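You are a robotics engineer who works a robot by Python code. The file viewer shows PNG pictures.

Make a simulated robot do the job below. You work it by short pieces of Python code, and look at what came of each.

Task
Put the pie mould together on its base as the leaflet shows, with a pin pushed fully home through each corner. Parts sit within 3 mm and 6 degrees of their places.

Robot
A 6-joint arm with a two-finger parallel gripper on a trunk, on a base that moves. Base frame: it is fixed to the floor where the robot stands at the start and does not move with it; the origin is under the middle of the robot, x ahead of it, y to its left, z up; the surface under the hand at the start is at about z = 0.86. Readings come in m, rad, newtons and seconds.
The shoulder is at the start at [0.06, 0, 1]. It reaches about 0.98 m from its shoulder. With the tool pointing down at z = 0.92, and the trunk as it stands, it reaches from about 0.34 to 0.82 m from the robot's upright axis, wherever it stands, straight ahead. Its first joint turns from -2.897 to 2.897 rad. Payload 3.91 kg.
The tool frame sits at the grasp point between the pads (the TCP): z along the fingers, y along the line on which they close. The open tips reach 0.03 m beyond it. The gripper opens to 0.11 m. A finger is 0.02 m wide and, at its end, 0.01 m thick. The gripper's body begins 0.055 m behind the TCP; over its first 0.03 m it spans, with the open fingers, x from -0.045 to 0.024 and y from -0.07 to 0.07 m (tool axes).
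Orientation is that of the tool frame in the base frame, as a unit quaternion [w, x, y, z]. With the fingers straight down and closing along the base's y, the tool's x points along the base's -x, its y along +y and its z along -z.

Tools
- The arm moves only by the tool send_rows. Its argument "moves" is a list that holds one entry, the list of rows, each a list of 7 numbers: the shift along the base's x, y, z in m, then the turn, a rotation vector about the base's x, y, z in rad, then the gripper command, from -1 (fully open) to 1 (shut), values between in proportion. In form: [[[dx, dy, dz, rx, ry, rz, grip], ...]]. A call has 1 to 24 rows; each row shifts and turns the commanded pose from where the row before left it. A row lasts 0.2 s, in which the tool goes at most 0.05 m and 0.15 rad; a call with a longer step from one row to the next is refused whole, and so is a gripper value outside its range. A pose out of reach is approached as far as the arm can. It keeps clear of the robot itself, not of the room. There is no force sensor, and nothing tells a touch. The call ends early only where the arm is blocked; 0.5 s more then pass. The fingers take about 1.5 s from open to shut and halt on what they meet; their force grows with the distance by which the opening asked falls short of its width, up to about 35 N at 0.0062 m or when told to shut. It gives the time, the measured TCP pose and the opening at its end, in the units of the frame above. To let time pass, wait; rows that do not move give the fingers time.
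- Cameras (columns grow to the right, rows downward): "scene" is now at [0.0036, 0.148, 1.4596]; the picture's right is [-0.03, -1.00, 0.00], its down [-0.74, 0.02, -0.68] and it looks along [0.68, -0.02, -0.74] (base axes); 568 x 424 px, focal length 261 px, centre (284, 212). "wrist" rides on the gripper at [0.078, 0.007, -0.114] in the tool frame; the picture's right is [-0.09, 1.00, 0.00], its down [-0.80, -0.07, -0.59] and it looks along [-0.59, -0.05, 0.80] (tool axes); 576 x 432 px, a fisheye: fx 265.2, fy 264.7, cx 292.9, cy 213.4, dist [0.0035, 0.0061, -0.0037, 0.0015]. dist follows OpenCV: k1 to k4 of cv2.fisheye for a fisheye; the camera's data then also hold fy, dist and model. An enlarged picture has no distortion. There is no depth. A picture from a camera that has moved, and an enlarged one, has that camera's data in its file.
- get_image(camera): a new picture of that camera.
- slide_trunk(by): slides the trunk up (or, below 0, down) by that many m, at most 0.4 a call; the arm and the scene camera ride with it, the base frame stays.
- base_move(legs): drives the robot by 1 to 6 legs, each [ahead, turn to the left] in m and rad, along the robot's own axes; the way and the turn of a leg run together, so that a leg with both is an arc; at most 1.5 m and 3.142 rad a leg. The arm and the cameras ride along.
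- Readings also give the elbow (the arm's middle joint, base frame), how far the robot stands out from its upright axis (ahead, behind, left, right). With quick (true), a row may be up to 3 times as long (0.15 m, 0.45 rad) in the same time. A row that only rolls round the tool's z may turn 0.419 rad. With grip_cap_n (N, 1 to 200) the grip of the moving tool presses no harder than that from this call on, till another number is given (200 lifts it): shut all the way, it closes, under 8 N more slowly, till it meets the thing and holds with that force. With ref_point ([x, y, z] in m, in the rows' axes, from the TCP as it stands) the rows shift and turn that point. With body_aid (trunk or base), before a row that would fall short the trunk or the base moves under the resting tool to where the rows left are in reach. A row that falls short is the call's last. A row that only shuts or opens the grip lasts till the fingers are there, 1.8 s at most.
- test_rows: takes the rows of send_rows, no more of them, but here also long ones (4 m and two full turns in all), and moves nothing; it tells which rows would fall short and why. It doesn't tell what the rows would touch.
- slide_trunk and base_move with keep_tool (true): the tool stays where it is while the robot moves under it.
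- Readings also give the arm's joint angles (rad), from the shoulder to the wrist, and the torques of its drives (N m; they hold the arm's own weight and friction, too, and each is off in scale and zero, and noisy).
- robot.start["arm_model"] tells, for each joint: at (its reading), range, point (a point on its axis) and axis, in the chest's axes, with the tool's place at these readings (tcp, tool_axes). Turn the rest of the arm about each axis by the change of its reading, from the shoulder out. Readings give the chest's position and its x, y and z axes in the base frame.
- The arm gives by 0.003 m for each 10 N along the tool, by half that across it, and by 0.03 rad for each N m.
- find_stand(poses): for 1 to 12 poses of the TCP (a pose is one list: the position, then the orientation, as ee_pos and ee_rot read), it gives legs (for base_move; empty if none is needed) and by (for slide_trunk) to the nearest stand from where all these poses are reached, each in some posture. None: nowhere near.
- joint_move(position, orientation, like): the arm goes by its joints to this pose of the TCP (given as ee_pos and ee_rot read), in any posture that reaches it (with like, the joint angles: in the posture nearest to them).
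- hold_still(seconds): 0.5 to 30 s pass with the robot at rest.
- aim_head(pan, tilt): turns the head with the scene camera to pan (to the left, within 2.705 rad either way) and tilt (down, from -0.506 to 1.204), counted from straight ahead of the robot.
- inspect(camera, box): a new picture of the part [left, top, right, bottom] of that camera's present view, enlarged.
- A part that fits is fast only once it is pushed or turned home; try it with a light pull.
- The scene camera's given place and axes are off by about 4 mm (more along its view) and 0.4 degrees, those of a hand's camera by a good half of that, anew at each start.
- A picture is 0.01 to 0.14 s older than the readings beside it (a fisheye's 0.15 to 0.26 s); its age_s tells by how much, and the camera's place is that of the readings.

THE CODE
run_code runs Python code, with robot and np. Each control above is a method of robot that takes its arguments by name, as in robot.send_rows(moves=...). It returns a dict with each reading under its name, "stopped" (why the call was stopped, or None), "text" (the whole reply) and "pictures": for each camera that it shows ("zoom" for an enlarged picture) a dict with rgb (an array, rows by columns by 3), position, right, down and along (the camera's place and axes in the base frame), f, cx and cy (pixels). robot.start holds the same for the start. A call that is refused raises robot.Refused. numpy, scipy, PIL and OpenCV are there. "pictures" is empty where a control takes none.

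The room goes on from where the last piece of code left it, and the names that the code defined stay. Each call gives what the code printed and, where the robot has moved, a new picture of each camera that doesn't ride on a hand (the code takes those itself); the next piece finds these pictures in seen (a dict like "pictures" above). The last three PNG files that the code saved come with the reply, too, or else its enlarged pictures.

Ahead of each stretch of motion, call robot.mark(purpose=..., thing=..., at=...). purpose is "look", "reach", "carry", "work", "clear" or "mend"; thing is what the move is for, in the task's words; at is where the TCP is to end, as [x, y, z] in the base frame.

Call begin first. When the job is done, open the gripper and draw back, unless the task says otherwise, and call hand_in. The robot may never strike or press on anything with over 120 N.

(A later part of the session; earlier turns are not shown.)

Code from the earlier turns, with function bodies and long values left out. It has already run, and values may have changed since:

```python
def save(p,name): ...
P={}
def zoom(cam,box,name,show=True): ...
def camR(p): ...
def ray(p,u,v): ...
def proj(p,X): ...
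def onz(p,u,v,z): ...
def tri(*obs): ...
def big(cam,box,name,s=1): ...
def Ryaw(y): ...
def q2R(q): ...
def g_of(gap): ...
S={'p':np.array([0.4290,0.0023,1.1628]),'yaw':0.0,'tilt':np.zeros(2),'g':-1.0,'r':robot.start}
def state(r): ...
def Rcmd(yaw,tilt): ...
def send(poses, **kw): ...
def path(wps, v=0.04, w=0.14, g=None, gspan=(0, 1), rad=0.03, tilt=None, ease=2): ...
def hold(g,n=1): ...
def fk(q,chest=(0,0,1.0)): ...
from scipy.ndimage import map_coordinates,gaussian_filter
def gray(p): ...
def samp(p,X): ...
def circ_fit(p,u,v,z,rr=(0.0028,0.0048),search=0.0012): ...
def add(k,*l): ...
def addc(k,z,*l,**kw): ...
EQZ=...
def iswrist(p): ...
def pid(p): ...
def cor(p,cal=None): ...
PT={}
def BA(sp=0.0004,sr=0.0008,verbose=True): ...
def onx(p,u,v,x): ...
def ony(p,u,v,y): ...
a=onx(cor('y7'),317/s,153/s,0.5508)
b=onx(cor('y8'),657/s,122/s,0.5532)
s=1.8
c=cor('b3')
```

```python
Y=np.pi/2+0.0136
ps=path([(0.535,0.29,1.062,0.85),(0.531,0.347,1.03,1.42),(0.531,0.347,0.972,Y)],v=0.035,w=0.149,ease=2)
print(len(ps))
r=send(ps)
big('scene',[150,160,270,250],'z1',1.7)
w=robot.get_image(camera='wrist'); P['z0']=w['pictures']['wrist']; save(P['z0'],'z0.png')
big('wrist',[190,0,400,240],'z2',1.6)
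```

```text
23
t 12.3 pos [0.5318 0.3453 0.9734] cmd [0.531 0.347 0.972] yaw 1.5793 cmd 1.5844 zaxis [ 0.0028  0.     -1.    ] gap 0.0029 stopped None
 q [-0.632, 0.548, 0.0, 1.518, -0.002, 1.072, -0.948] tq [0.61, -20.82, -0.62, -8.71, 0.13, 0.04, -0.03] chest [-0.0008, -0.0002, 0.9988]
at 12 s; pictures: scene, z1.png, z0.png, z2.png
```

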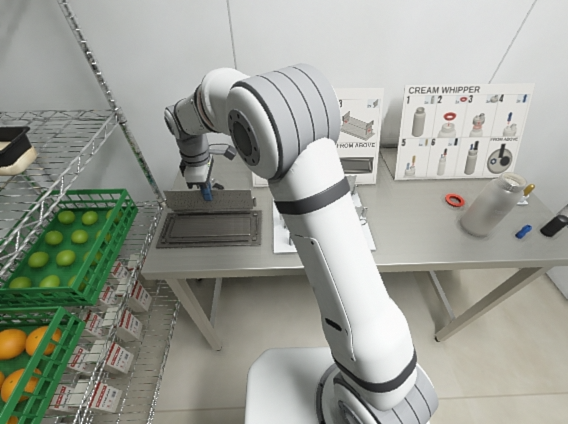

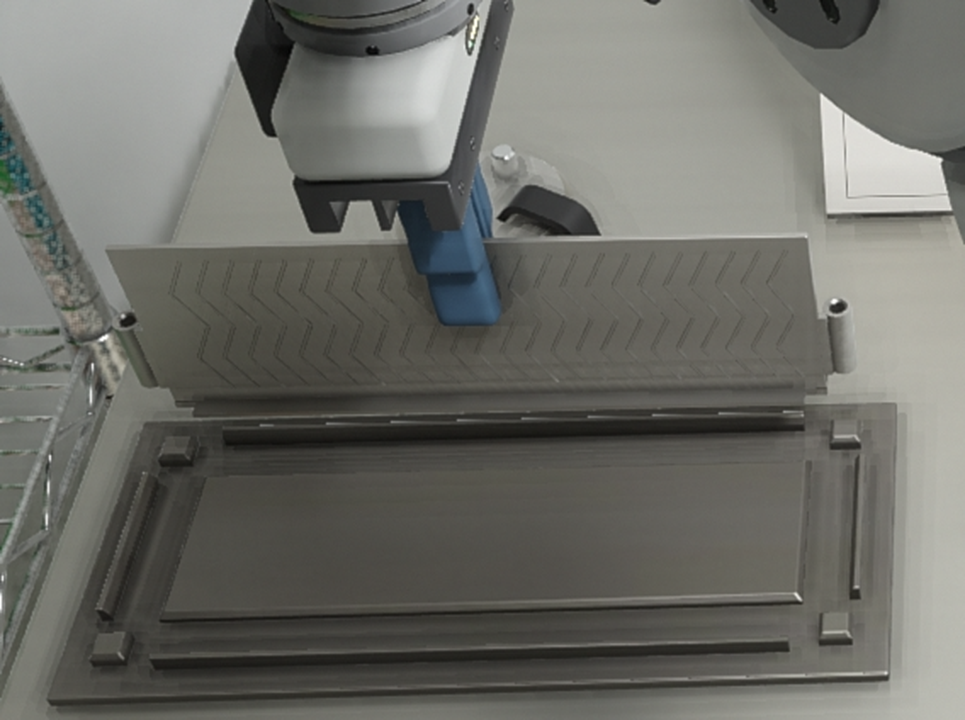

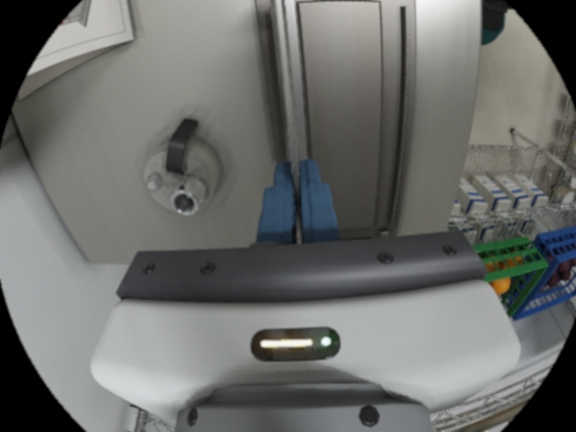

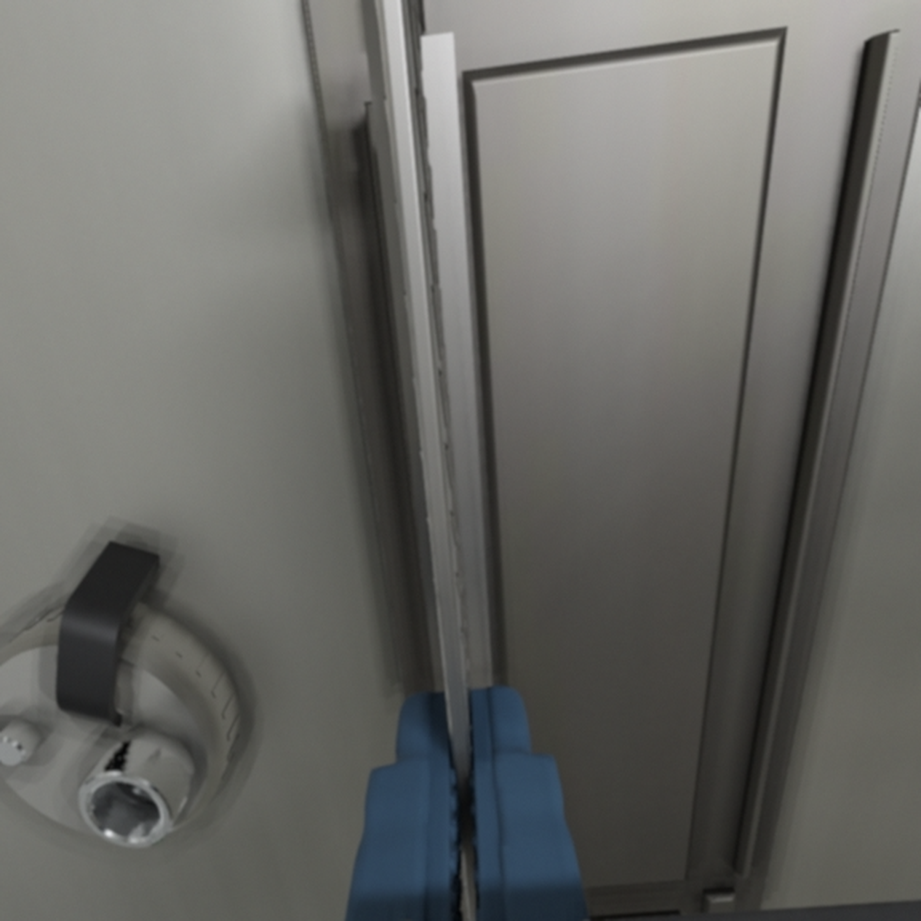

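```python
big('wrist',[245,0,335,70],'z3',1.6)
big('scene',[156,184,204,224],'z4',1.7)
big('scene',[222,184,270,224],'z5',1.7)
```

```text
at 12 s; pictures: z3.png, z4.png, z5.png
```

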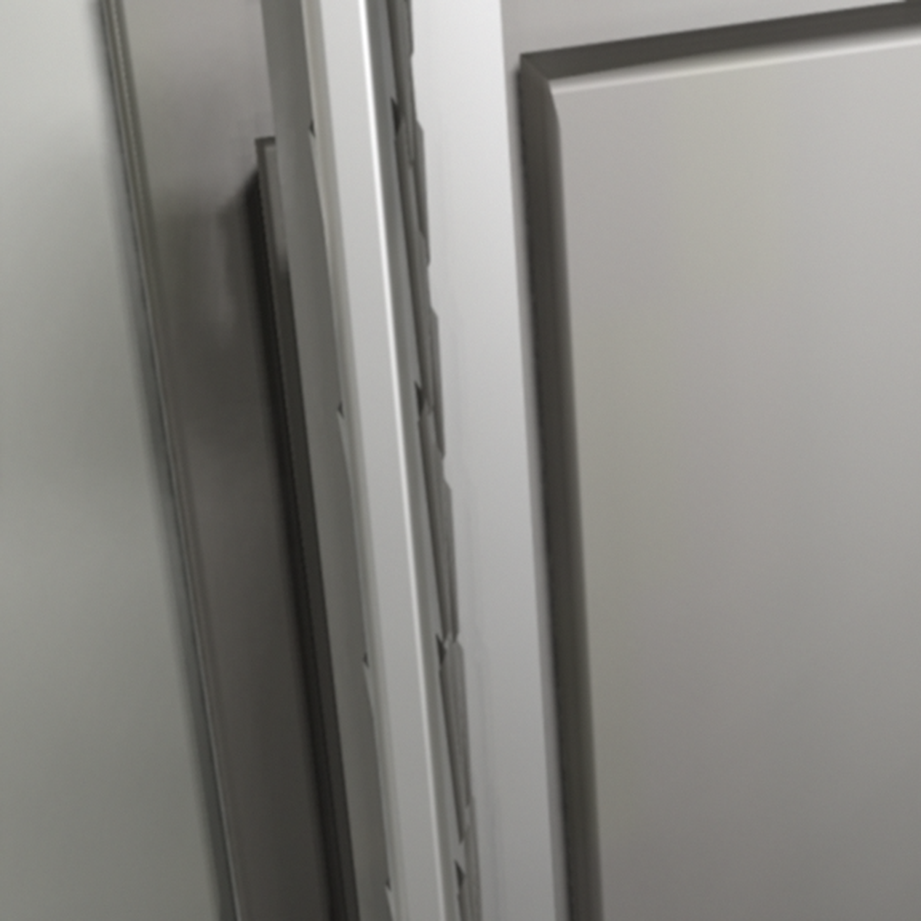

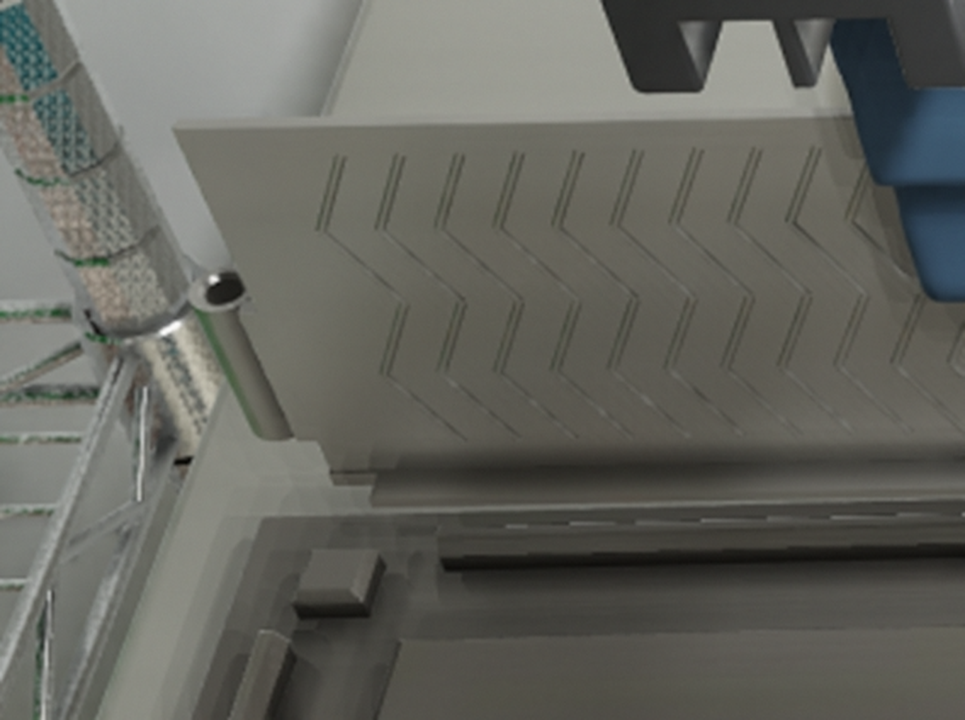

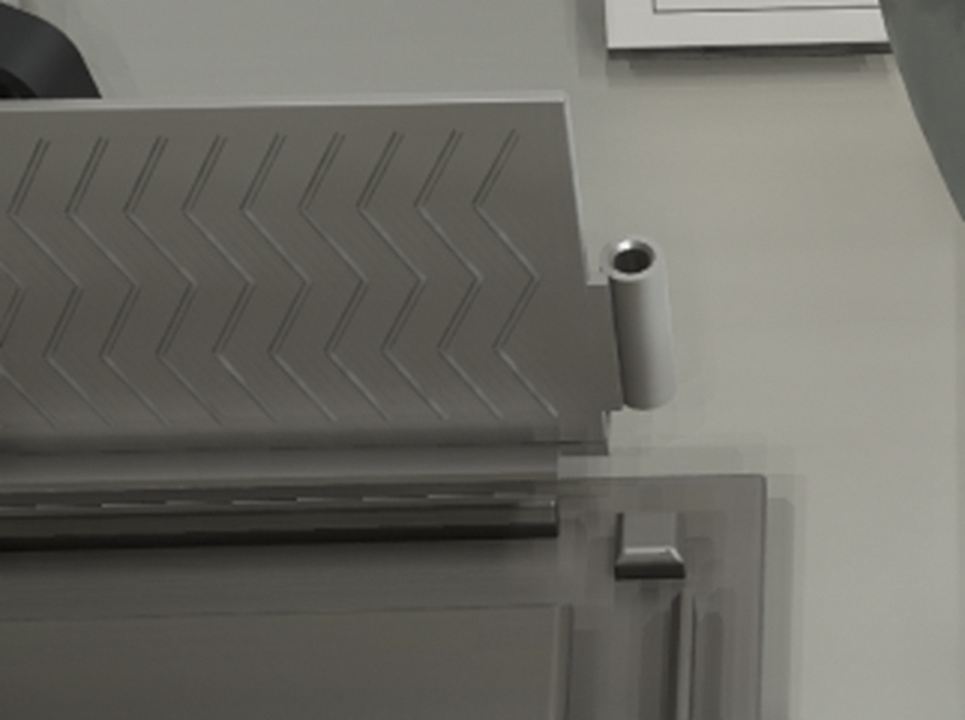

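```python
big('wrist',[345,0,435,70],'z6',1.6)
big('wrist',[335,175,425,250],'z7',1.6)
big('scene',[152,218,200,254],'z8',1.7)
```

```text
at 12 s; pictures: z6.png, z7.png, z8.png
```

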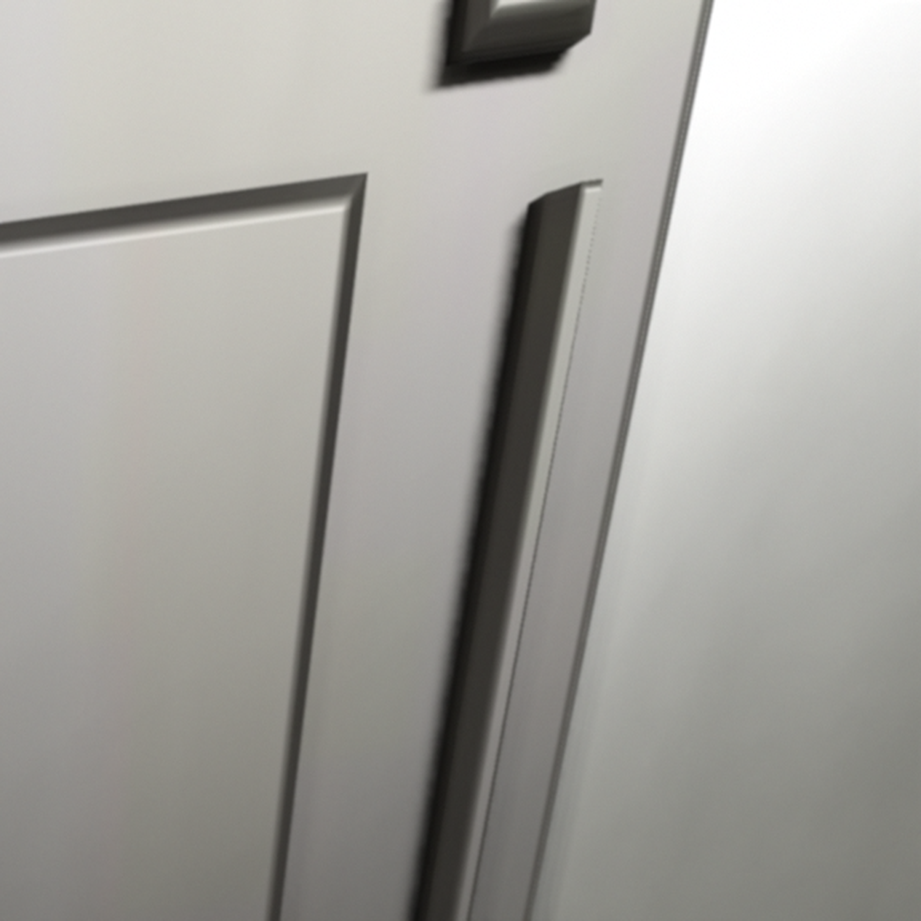

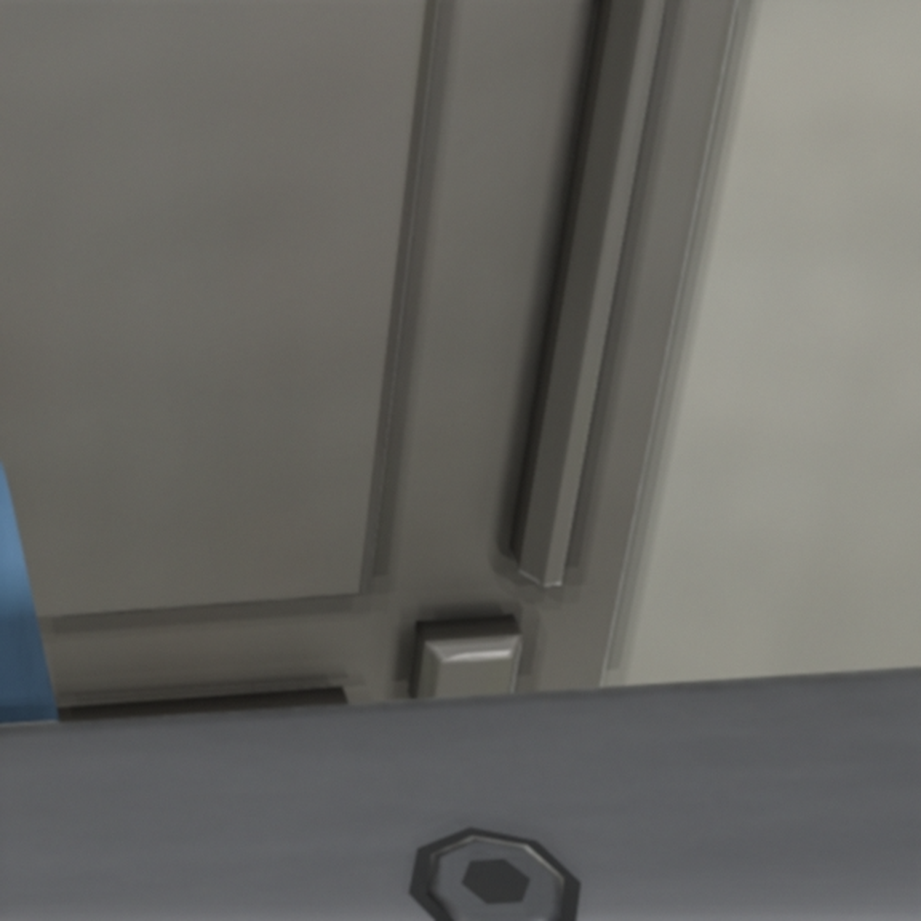

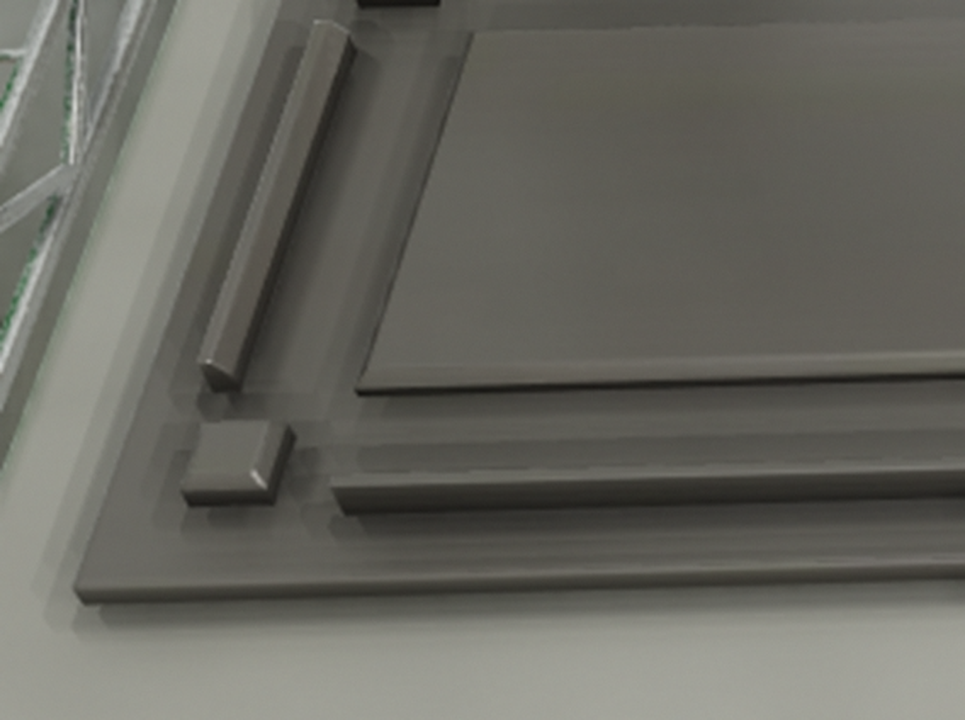

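```python
add('fl_nR',('b3',472,519,1.8),('z6',367,174,1.6),('w6',408,370,1.6))
add('fl_fR',('z3',521,54,1.6),('w6',317,739,1.6))
add('fl_nL',('z8',357,394,1.7))
add('bnL_a',('z7',515,616,1.6),('z8',273,503,1.7))
add('nrail_R',('z6',592,186,1.6),('b3',442,594,1.8),('w6',478,248,1.6))
add('nrail_L',('z7',552,583,1.6),('z8',331,480,1.7))
add('frail_R',('z3',266,143,1.6),('z5',556,501,1.7),('w6',326,843,1.6))
add('blk_nL',('z8',230,447,1.7)); add('blk_fL',('z4',336,571,1.7)); add('blk_fR',('z5',650,531,1.7))
EQZ+=[['fl_nR','fl_fR','fl_nL','bnL_a'],['nrail_R','nrail_L','frail_R']]
BA(0.0006,0.0011,False)
for k in ['fl_nR','fl_fR','fl_nL','bnL_a','nrail_R','nrail_L','frail_R','blk_nR','blk_fR','blk_nL','blk_fL','rack_nR','ln_tL','shA_L']: print(k,PT[k])
zb=PT['fl_nR'][2]
s=1.6;c=cor('z3');c2=cor('z2');print(c['position'])
zf=0.9726-(0.9478-PT['rack_nR'][2])+0.002
print('zf',zf)
print('foot inner',onz(c,501/s,0,zf),onz(c,557/s,920/s,zf),onz(c2,453/s,33/s,zf),onz(c2,493/s,686/s,zf))
print('foot outer',onz(c,260/s,0,zf),onz(c,358/s,920/s,zf))
print('floor edge',onz(c,521/s,60/s,zb),onz(c,570/s,920/s,zb),onz(c2,495/s,670/s,zb))
s=1.6;c=cor('z6');print('near groove',onz(c,367/s,174/s,zb),onz(c,527/s,208/s,zb),onz(c,281/s,920/s,zb),onz(c,416/s,920/s,zb))
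s=1.7
a=onx(cor('z4'),173/s,125/s,0.5295);b=onx(cor('z5'),566/s,97/s,0.532);print('top corners',a,b,(a+b)/2,np.linalg.norm(a-b))
a=onx(cor('z4'),331/s,485/s,0.528);b=onx(cor('z5'),608/s,454/s,0.5305);print('bottom corners',a,b,(a+b)/2,np.linalg.norm(a-b))
a=onz(cor('z4'),365/s,616/s,zb);b=onz(cor('z5'),616/s,578/s,zb);print('block inner faces',a,b,(a+b)/2,np.linalg.norm(a-b))
```

```text
cost 76.84573300338789 128 scene [-1.8973  3.1704 -2.7513  1.5863  4.4237 -2.3111] wrist [-1.6145  0.9173  0.7401 -0.9085 -3.3877  1.8524] sd [1.4181 1.8424 2.0302 1.9077 1.8499 1.6437 0.4841 1.2602 1.7494 1.3517 1.6713 1.885 ]
(np.float64(0.0036), np.float64(0.148), np.float64(1.4596)) [-0.0395  0.0242  0.0781  0.1752 -0.0333 -0.0345]
(np.float64(0.0037), np.float64(0.1482), np.float64(1.4596)) [ 0.0326 -0.0194 -0.0814 -0.1922  0.0289  0.0317]
(np.float64(0.3516), np.float64(0.0088), np.float64(1.2777)) [ 0.2343 -0.6979 -0.7336 -0.0902 -0.3563 -2.0263]
(np.float64(0.526), np.float64(0.2673), np.float64(1.0884)) [ 0.616   0.1849  0.6485  0.5127  0.2708 -1.3316]
(np.float64(0.5546), np.float64(0.1038), np.float64(1.1308)) [-0.4509  0.4902  1.5668  0.6325  0.8925  1.454 ]
(np.float64(0.5579), np.float64(0.103), np.float64(1.0629)) [ 0.7471  0.1122 -0.4464  0.0943 -0.3641  0.112 ]
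(np.float64(0.5581), np.float64(0.1036), np.float64(1.1759)) [-0.0354 -0.2291 -0.4489  0.0387 -0.0123  1.0107]
bad [('ring2', 'x3', array([0.6, 2.8])), ('rack_nR', 'w1', array([-1.1,  2.2])), ('blk_nL', 'w2', array([2.5, 0.8])), ('lf_tR', 'w1', array([-0.7,  1.9])), ('frail_R', 'z5', array([-2.4, -1. ]))]
fl_nR [0.4577 0.232  0.8654]
fl_fR [0.5246 0.2327 0.8655]
fl_nL [0.4547 0.4579 0.8654]
bnL_a [0.4361 0.4644 0.8654]
nrail_R [0.438  0.2354 0.8713]
nrail_L [0.4351 0.4543 0.8714]
frail_R [0.5445 0.2368 0.8711]
blk_nR [0.4459 0.2194 0.8693]
blk_fR [0.5384 0.2203 0.8692]
blk_nL [0.443  0.4708 0.8691]
blk_fL [0.5353 0.4716 0.8691]
rack_nR [ 0.4007 -0.1145  0.8658]
ln_tL [0.5516 0.1458 0.9468]
shA_L [0.4816 0.1416 0.9408]
[0.5283 0.2685 1.089 ]
zf 0.8926479335922364
foot inner [0.5262 0.2344 0.8926] [0.5258 0.2878 0.8926] [0.5264 0.2321 0.8926] [0.5254 0.3602 0.8926]
foot outer [0.5423 0.2331 0.8926] [0.5422 0.2865 0.8926]
floor edge [0.5246 0.2331 0.8654] [0.5242 0.2906 0.8654] [0.5241 0.3675 0.8654]
near groove [0.4577 0.2319 0.8654] [0.4416 0.2356 0.8654] [0.4566 0.2946 0.8654] [0.4403 0.2959 0.8654]
top corners [0.5295 0.4617 0.9759] [0.532  0.2245 0.9745] [0.5308 0.3431 0.9752] 0.23718439326794427
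bottom corners [0.528  0.4618 0.8979] [0.5305 0.2244 0.8969] [0.5292 0.3431 0.8974] 0.23740238602702582
block inner faces [0.5283 0.4663 0.8654] [0.5313 0.2257 0.8654] [0.5298 0.346  0.8654] 0.2405952009204723
at 12 s; pictures: none, as the robot has not moved
```

```python
def edge(p,A,B,hw=0.001,pol=0,n=25,show=False):
    A=np.array(A,float);B=np.array(B,float);t=(B-A)/np.linalg.norm(B-A);nrm=np.array([t[1],-t[0],0]) # to the right of A->B
    o=np.arange(-hw,hw,0.00004);pts=[]
    for f in np.linspace(0,1,n):
        c=A+(B-A)*f
        pr=np.mean([samp(p,c+t*k+o[:,None]*nrm) for k in np.linspace(-.001,.001,5)],0)
        g=np.gradient(gaussian_filter(pr,3)); g=abs(g) if pol==0 else g*pol
        pts.append((f,o[np.argmax(g)]))
    pts=np.array(pts);m=np.ones(n,bool)
    for _ in range(3):
        k=np.polyfit(pts[m,0],pts[m,1],1);e=pts[:,1]-np.polyval(k,pts[:,0]);m=abs(e)<max(2*e[m].std(),5e-5)
    a=A+nrm*k[1];b=B+nrm*(k[0]+k[1])
    yaw=np.arctan2(-(b-a)[0],(b-a)[1])
    print(a,b,'yaw(from +y) %.4f rms %.2f n %d'%(yaw,e[m].std()*1e3,m.sum())); return a,b
c2=cor('z2')
edge(c2,[0.5262,0.236,zf],[0.5254,0.355,zf],0.0007,1)
edge(c2,[0.5246,0.236,zb],[0.5238,0.355,zb],0.0008,1)
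edge(c2,[0.5226,0.236,zb+.0035],[0.5214,0.355,zb+.0035],0.001,-1)
edge(c2,[0.4577,0.236,zb+.0015],[0.456,0.355,zb+.0015],0.0012,-1)
edge(c2,[0.4416,0.24,zb],[0.4395,0.40,zb],0.0012,1)
edge(c2,[0.5423,0.245,zf],[0.5415,0.33,zf],0.0008,0)
s=1.7
for zz in [0.9716]:
  a=onz(cor('z4'),173/s,125/s,zz);b=onz(cor('z5'),566/s,97/s,zz);print('top corners',a,b,(a+b)/2,np.linalg.norm(a-b))
a=onx(cor('z4'),331/s,485/s,0.5315);b=onx(cor('z5'),608/s,454/s,0.5335);print('bottom corners',a,b,(a+b)/2,np.linalg.norm(a-b))
a=onx(cor('z4'),371/s,503/s,0.5243);b=onx(cor('z5'),558/s,478/s,0.5264);print('inner flange',a,b,(a+b)/2,np.linalg.norm(a-b))
```

```text
[0.5261 0.236  0.8926] [0.5253 0.355  0.8926] yaw(from +y) 0.0067 rms 0.03 n 21
[0.5242 0.236  0.8654] [0.524  0.355  0.8654] yaw(from +y) 0.0016 rms 0.36 n 25
[0.5221 0.236  0.8689] [0.5206 0.355  0.8689] yaw(from +y) 0.0127 rms 0.05 n 24
[0.4581 0.236  0.8669] [0.4563 0.355  0.8669] yaw(from +y) 0.0153 rms 0.02 n 23
[0.4414 0.24   0.8654] [0.439  0.4    0.8654] yaw(from +y) 0.0151 rms 0.02 n 22
[0.5422 0.245  0.8926] [0.542  0.33   0.8926] yaw(from +y) 0.0015 rms 0.08 n 24
top corners [0.5342 0.4644 0.9716] [0.5352 0.2249 0.9716] [0.5347 0.3447 0.9716] 0.2394869458954718
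bottom corners [0.5315 0.4639 0.8942] [0.5335 0.2248 0.8937] [0.5325 0.3443 0.8939] 0.23904038714405113
inner flange [0.5243 0.4546 0.8974] [0.5264 0.2325 0.8957] [0.5253 0.3435 0.8966] 0.2221208547586284
at 12 s; pictures: none, as the robot has not moved
```

```python
Y=np.pi/2+0.0205
r=send(path([(0.5288,0.3484,0.963,Y),(0.5288,0.3484,0.956,Y)],v=0.008))
big('wrist',[220,0,420,200],'a1',1.6)
big('scene',[156,188,204,228],'a2',1.7)
big('scene',[222,188,270,228],'a3',1.7)
print(P['a1']['position'])
```

```text
t 13.4 pos [0.5301 0.3471 0.9578] cmd [0.5288 0.3484 0.956 ] yaw 1.5906 cmd 1.5913 zaxis [ 0. -0. -1.] gap 0.0029 stopped None
 q [-0.637, 0.565, 0.0, 1.538, 0.0, 1.037, -0.953] tq [-0.09, -21.3, -0.44, -8.1, 0.02, -0.02, 0.07] chest [-0.0007, -0.0002, 0.9987]
[0.5253 0.2689 1.0717]
at 13 s; pictures: scene, a1.png, a2.png, a3.png
```

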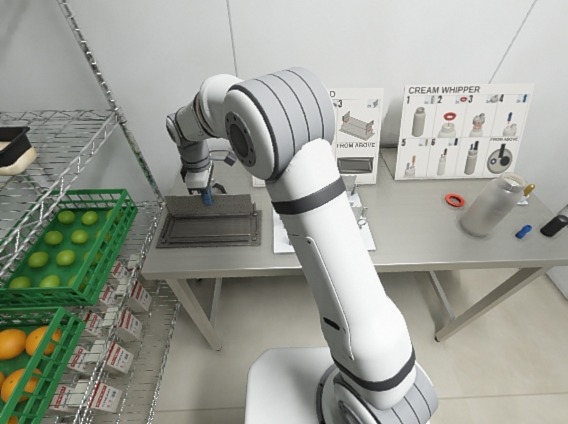

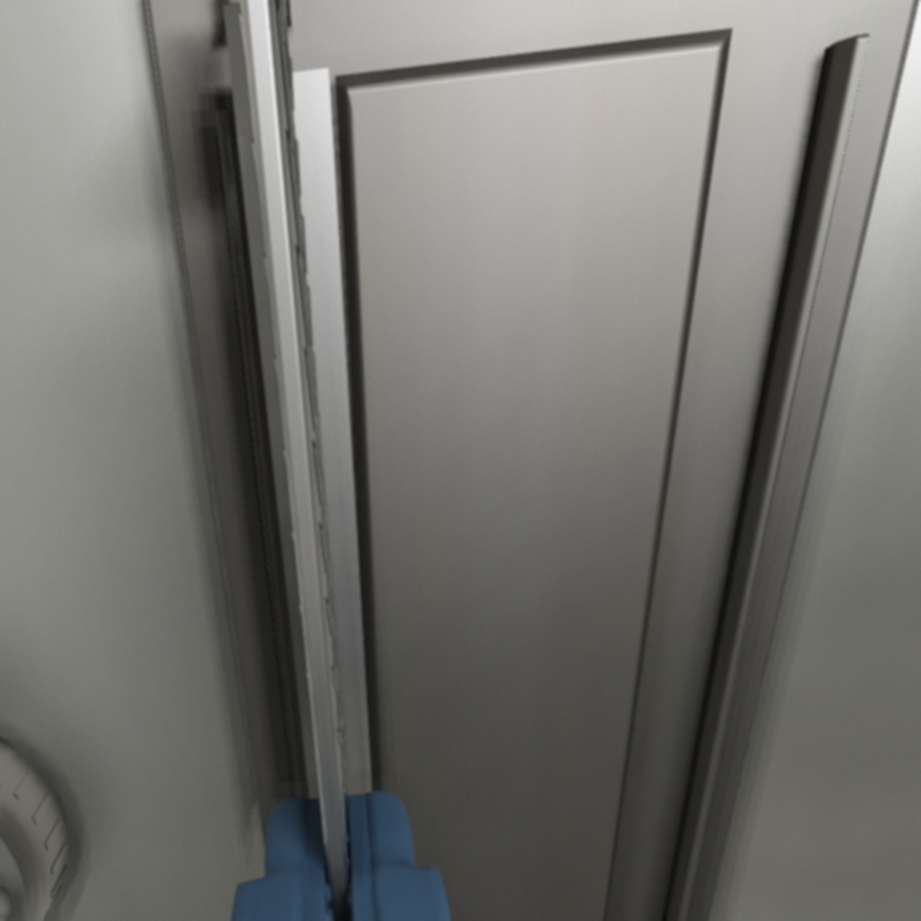

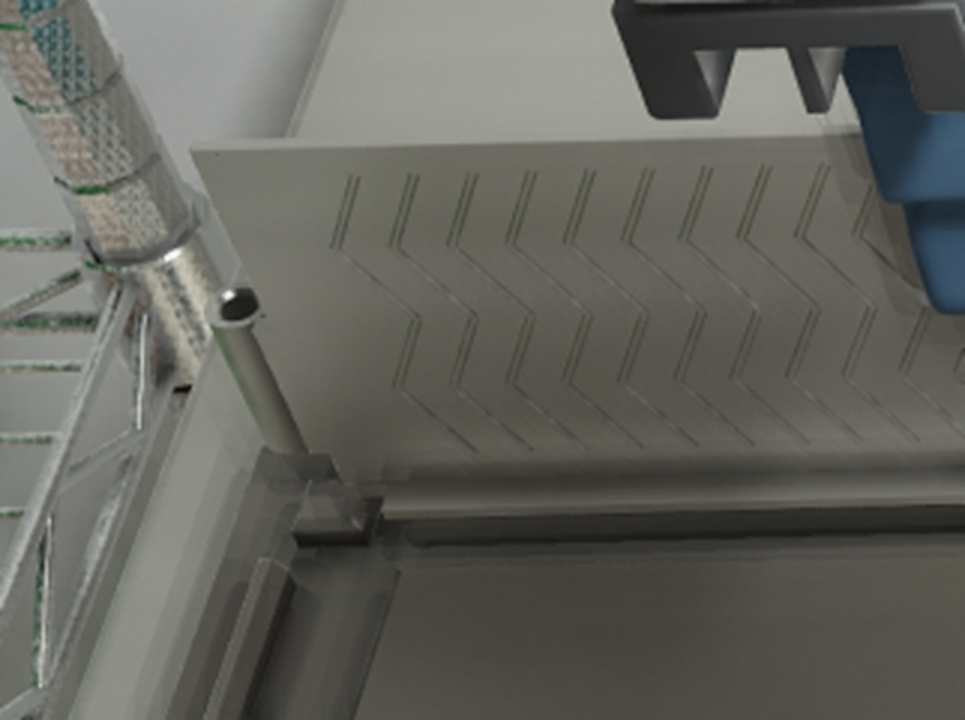

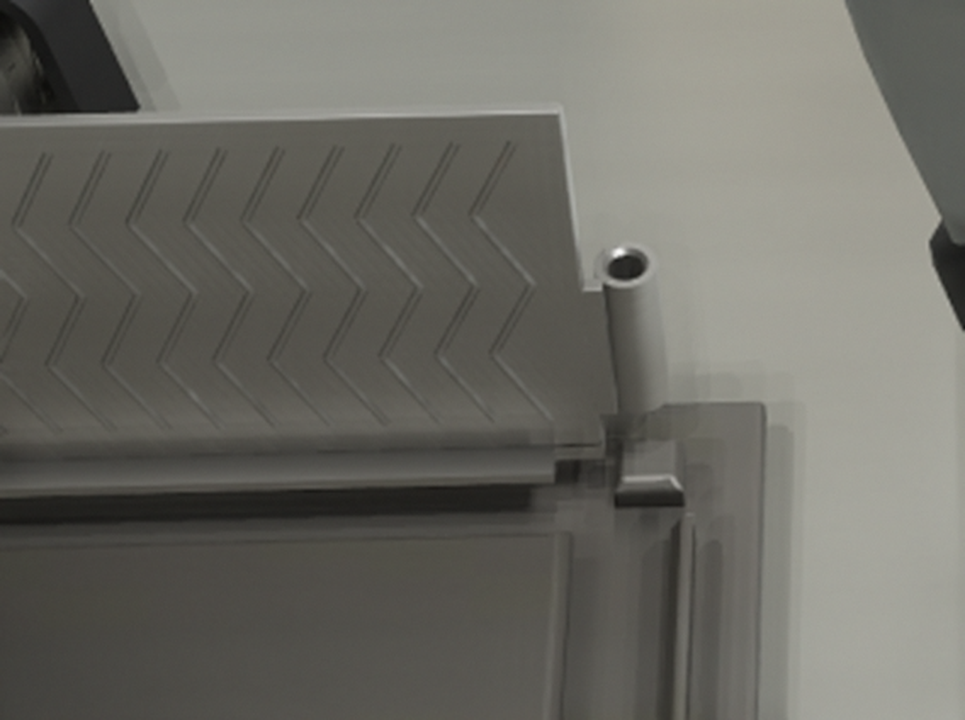

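```python
c2=cor('a1'); s=1.6; zf=zf-0.0162
print('corners',onz(c2,335/s,76/s,zb),onz(c2,731/s,29/s,zb),'flange end',onz(c2,328/s,68/s,zf))
edge(c2,[0.5245,0.238,zf],[0.523,0.355,zf],0.001,1)
edge(c2,[0.5221,0.238,zb+.0035],[0.5206,0.355,zb+.0035],0.001,-1)
edge(c2,[0.4581,0.238,zb+.0015],[0.4563,0.355,zb+.0015],0.0012,-1)
s=1.7
for zz in [0.9555]:
  a=onz(cor('a2'),191/s,147/s,zz);b=onz(cor('a3'),562/s,108/s,zz);print('top corners',a,b,(a+b)/2,np.linalg.norm(a-b))
a=onz(cor('a2'),368/s,544/s,zb);b=onz(cor('a3'),615/s,505/s,zb);print('block inner faces',a,b,(a+b)/2,np.linalg.norm(a-b))
```

```text
corners [0.5228 0.2325 0.8654] [0.4559 0.232  0.8654] flange end [0.5241 0.2335 0.8764]
[0.5238 0.238  0.8764] [0.5222 0.355  0.8764] yaw(from +y) 0.0133 rms 0.02 n 25
[0.5213 0.238  0.8689] [0.5198 0.355  0.8689] yaw(from +y) 0.0124 rms 0.02 n 25
[0.4594 0.238  0.8669] [0.4547 0.355  0.8669] yaw(from +y) 0.0398 rms 0.58 n 25
top corners [0.5306 0.4661 0.9555] [0.5339 0.227  0.9555] [0.5323 0.3466 0.9555] 0.23913485983377436
block inner faces [0.5284 0.4659 0.8654] [0.5316 0.226  0.8654] [0.53   0.3459 0.8654] 0.23994988736107997
at 13 s; pictures: none, as the robot has not moved
```

```python
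r=send(path([(0.5288,0.3484,0.9450,Y)],v=0.005))
big('wrist',[220,0,420,200],'a4',1.6)
big('scene',[156,188,204,228],'a5',1.7)
big('scene',[222,188,270,228],'a6',1.7)
print(P['a4']['position'])
```

```text
t 14.7 pos [0.5307 0.3477 0.9445] cmd [0.5288 0.3484 0.945 ] yaw 1.5906 cmd 1.5913 zaxis [ 0. -0. -1.] gap 0.0029 stopped None
 q [-0.637, 0.578, 0.0, 1.548, 0.0, 1.014, -0.953] tq [0.24, -21.53, -0.75, -8.57, 0.15, -0.09, -0.03] chest [-0.0007, -0.0004, 0.9987]
[0.5247 0.2717 1.0601]
at 15 s; pictures: scene, a4.png, a5.png, a6.png
```

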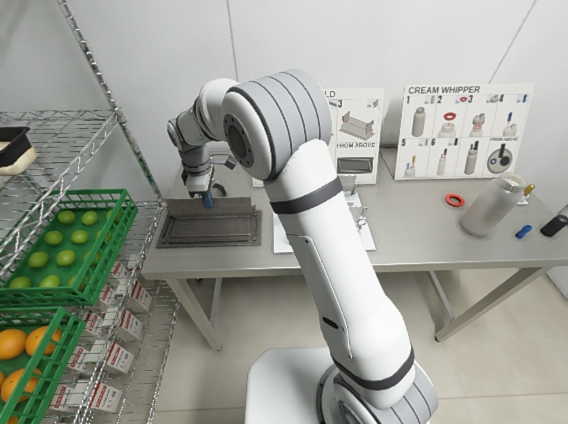

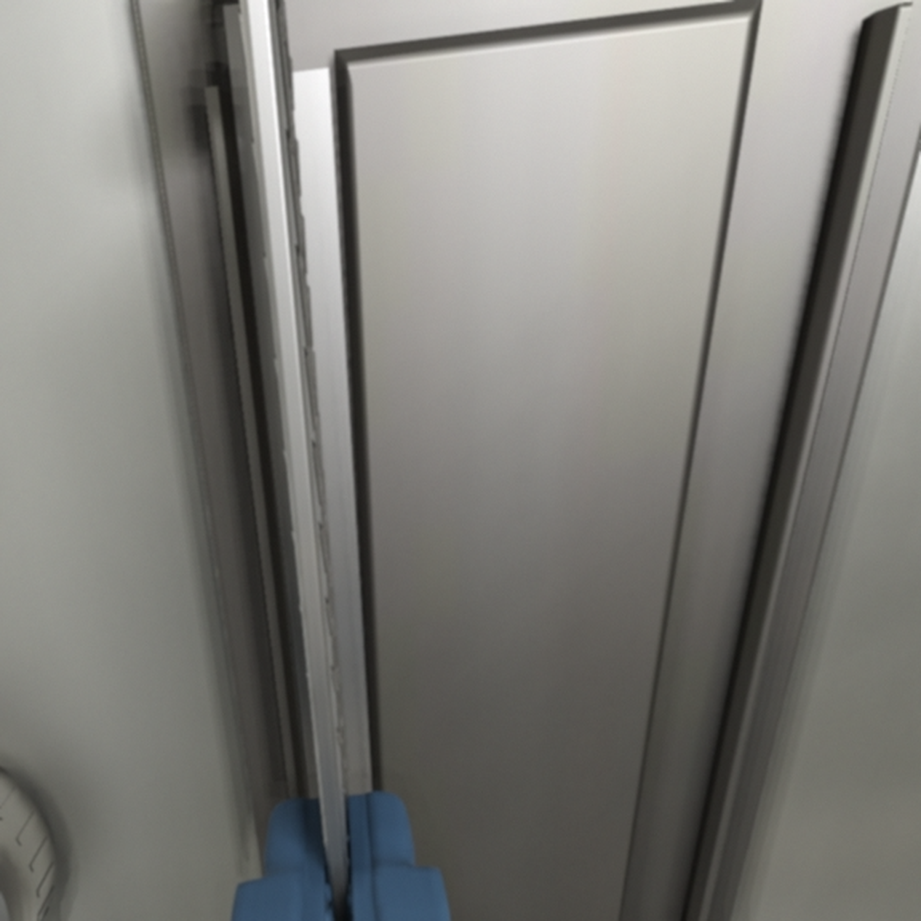

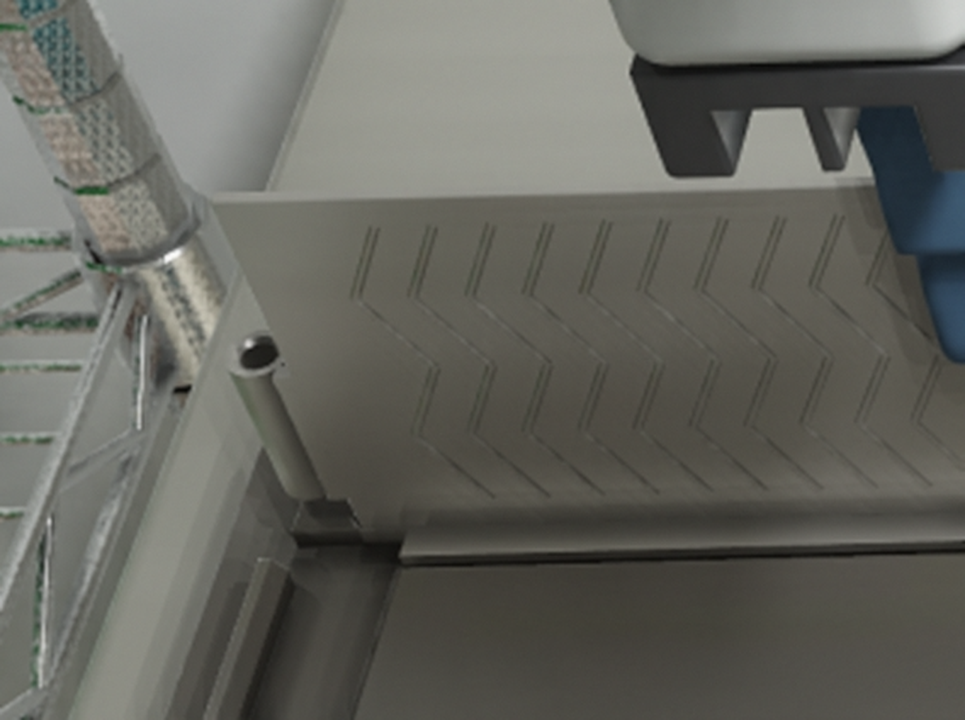

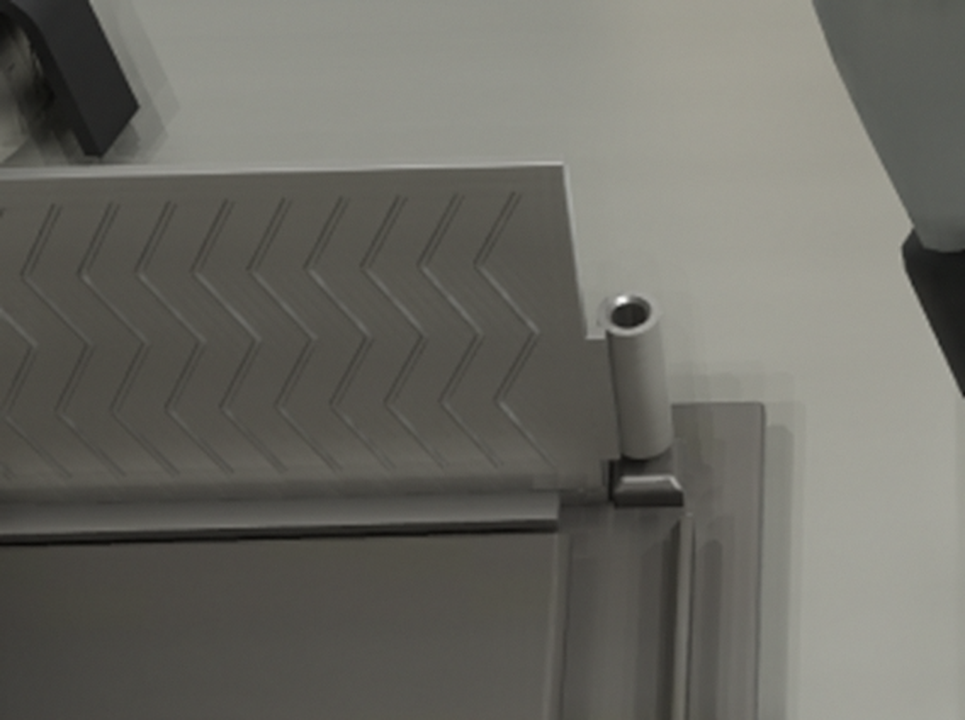

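```python
OFF=np.array([0.0022,-0.0020,0.0005])
ctr=(PT['lf_tL']+PT['lf_tR'])/2; print(PT['lf_tL'],PT['lf_tR'],ctr,PT['lfL'],PT['lfR'])
r=send(path([(0.5288,0.3484,0.9432,Y)],v=0.005))
robot.mark(purpose='clear',thing='long wall of the pie mould',at=[0.529,0.348,1.0])
r=send(hold(g_of(0.03),1))
big('scene',[156,184,270,256],'a7',1.7)
tx,ty=ctr[0]-OFF[0],ctr[1]-OFF[1]; Y2=np.pi/2+0.011
robot.mark(purpose='reach',thing='second long wall of the pie mould',at=[float(ctr[0]),float(ctr[1]),0.947])
r=send(path([(0.5288,0.3484,1.025,Y),(tx,ty,1.025,Y2),(tx,ty,0.947,Y2)],v=0.04,rad=0.035,ease=3))
big('wrist',[180,0,400,240],'a8',1.6)
big('scene',[268,160,382,240],'a9',1.7)
print(P['a8']['position'])
```

```text
[0.617  0.1461 0.9468] [ 0.6188 -0.0929  0.9468] [0.6179 0.0266 0.9468] [0.6117 0.153  0.9068] [ 0.6147 -0.1001  0.9068]
t 15.0 pos [0.5293 0.3481 0.945 ] cmd [0.5288 0.3484 0.9432] yaw 1.5906 cmd 1.5913 zaxis [ 0.0028  0.     -1.    ] gap 0.0029 stopped None
 q [-0.639, 0.578, 0.0, 1.553, -0.002, 1.009, -0.949] tq [-0.7, -20.37, -0.22, -8.11, 0.08, 0.3, -0.01] chest [-0.0007, -0.0004, 0.9988]
t 15.8 pos [0.5296 0.3486 0.9437] cmd [0.5288 0.3484 0.9432] yaw 1.5878 cmd 1.5913 zaxis [ 0.0029 -0.0028 -1.    ] gap 0.0297 stopped None
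 q [-0.639, 0.581, 0.0, 1.553, -0.005, 1.007, -0.946] tq [0.19, -21.27, -0.86, -7.97, 0.06, 0.08, 0.0] chest [-0.0007, -0.0003, 0.9987]
t 19.1 pos [0.6162 0.0297 0.9477] cmd [0.6157 0.0286 0.947 ] yaw 1.5807 cmd 1.5818 zaxis [ 0.0014  0.0014 -1.    ] gap 0.0297 stopped None
 q [-0.052, 0.513, 0.0, 1.655, 0.002, 0.972, -1.529] tq [0.28, -19.61, -0.74, -7.65, -0.02, 0.09, -0.03] chest [-0.0008, -0.0003, 0.9988]
[ 0.6107 -0.0489  1.0628]
at 19 s; pictures: scene, a7.png, a8.png, a9.png
```

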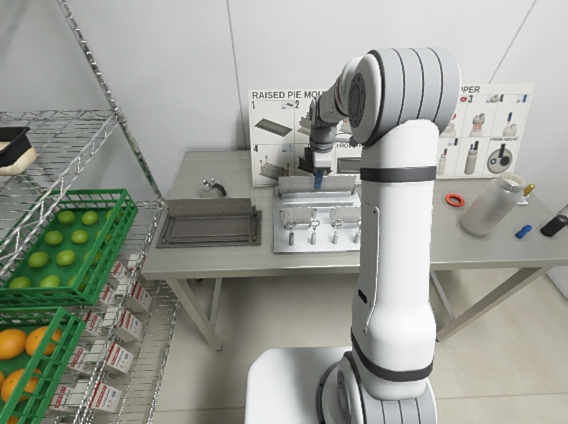

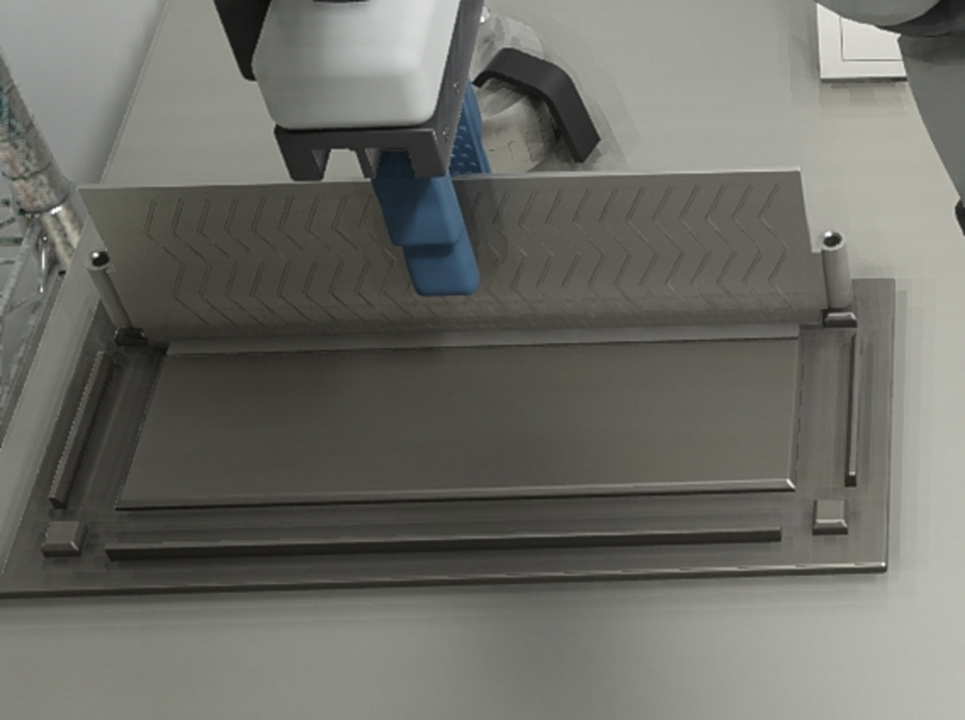

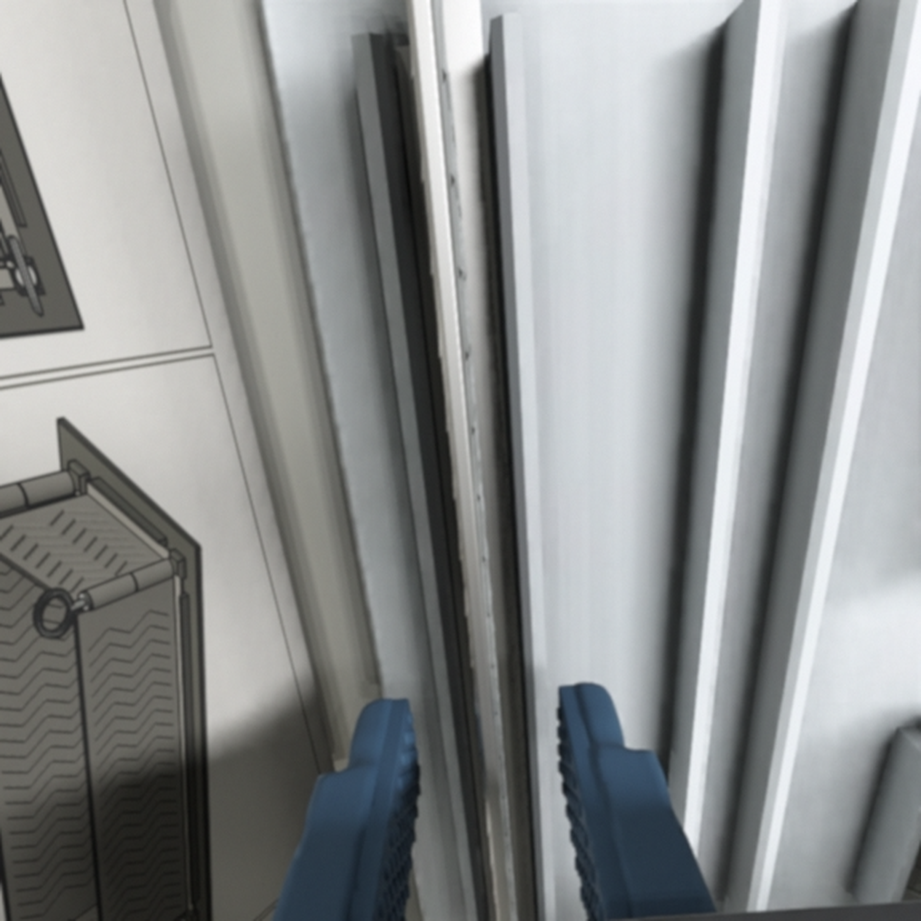

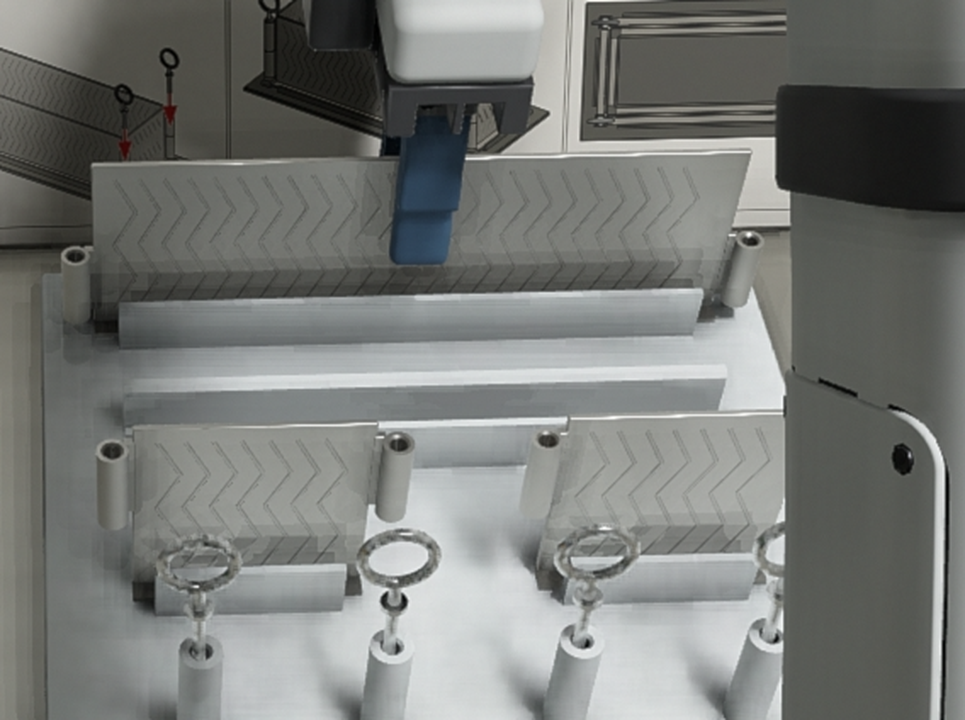

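```python
s=1.7
print('finger',onx(cor('a9'),418/s,263/s,0.618-0.025),'wall ends',onz(cor('a9'),92/s,165/s,0.9468),onz(cor('a9'),751/s,152/s,0.9468))
r=send(hold(1.0,1))
robot.mark(purpose='carry',thing='second long wall of the pie mould',at=[0.448,0.345,0.945])
Y=np.pi/2+0.017
ps=path([(tx,ty,1.062,Y2),(0.4453,0.3478,1.062,Y),(0.4453,0.3478,0.962,Y)],v=0.035,rad=0.035,ease=3); print(len(ps))
r=send(ps)
big('wrist',[160,0,360,200],'b4',1.6)
big('scene',[148,200,196,250],'b5',1.7)
big('scene',[220,200,268,250],'b6',1.7)
print(P['b4']['position'])
```

```text
finger [0.593  0.0284 0.9186] wall ends [0.6168 0.1461 0.9468] [ 0.6189 -0.0929  0.9468]
t 19.8 pos [0.6164 0.0297 0.9475] cmd [0.6157 0.0286 0.947 ] yaw 1.5821 cmd 1.5818 zaxis [ 0. -0. -1.] gap 0.0027 stopped None
 q [-0.052, 0.513, 0.0, 1.655, 0.002, 0.972, -1.529] tq [0.09, -19.44, -0.44, -7.9, 0.12, 0.07, -0.02] chest [-0.0007, -0.0004, 0.9987]
19
t 24.0 pos [0.4457 0.3469 0.961 ] cmd [0.4453 0.3478 0.962 ] yaw 1.5878 cmd 1.5878 zaxis [ 0.     -0.0028 -1.    ] gap 0.0027 stopped None
 q [-0.733, 0.415, 0.0, 1.777, -0.003, 0.951, -0.853] tq [-0.1, -18.67, -0.43, -8.25, -0.01, -0.05, 0.02] chest [-0.0008, -0.0002, 0.9988]
[0.4405 0.2696 1.0769]
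at 24 s; pictures: scene, b4.png, b5.png, b6.png
```

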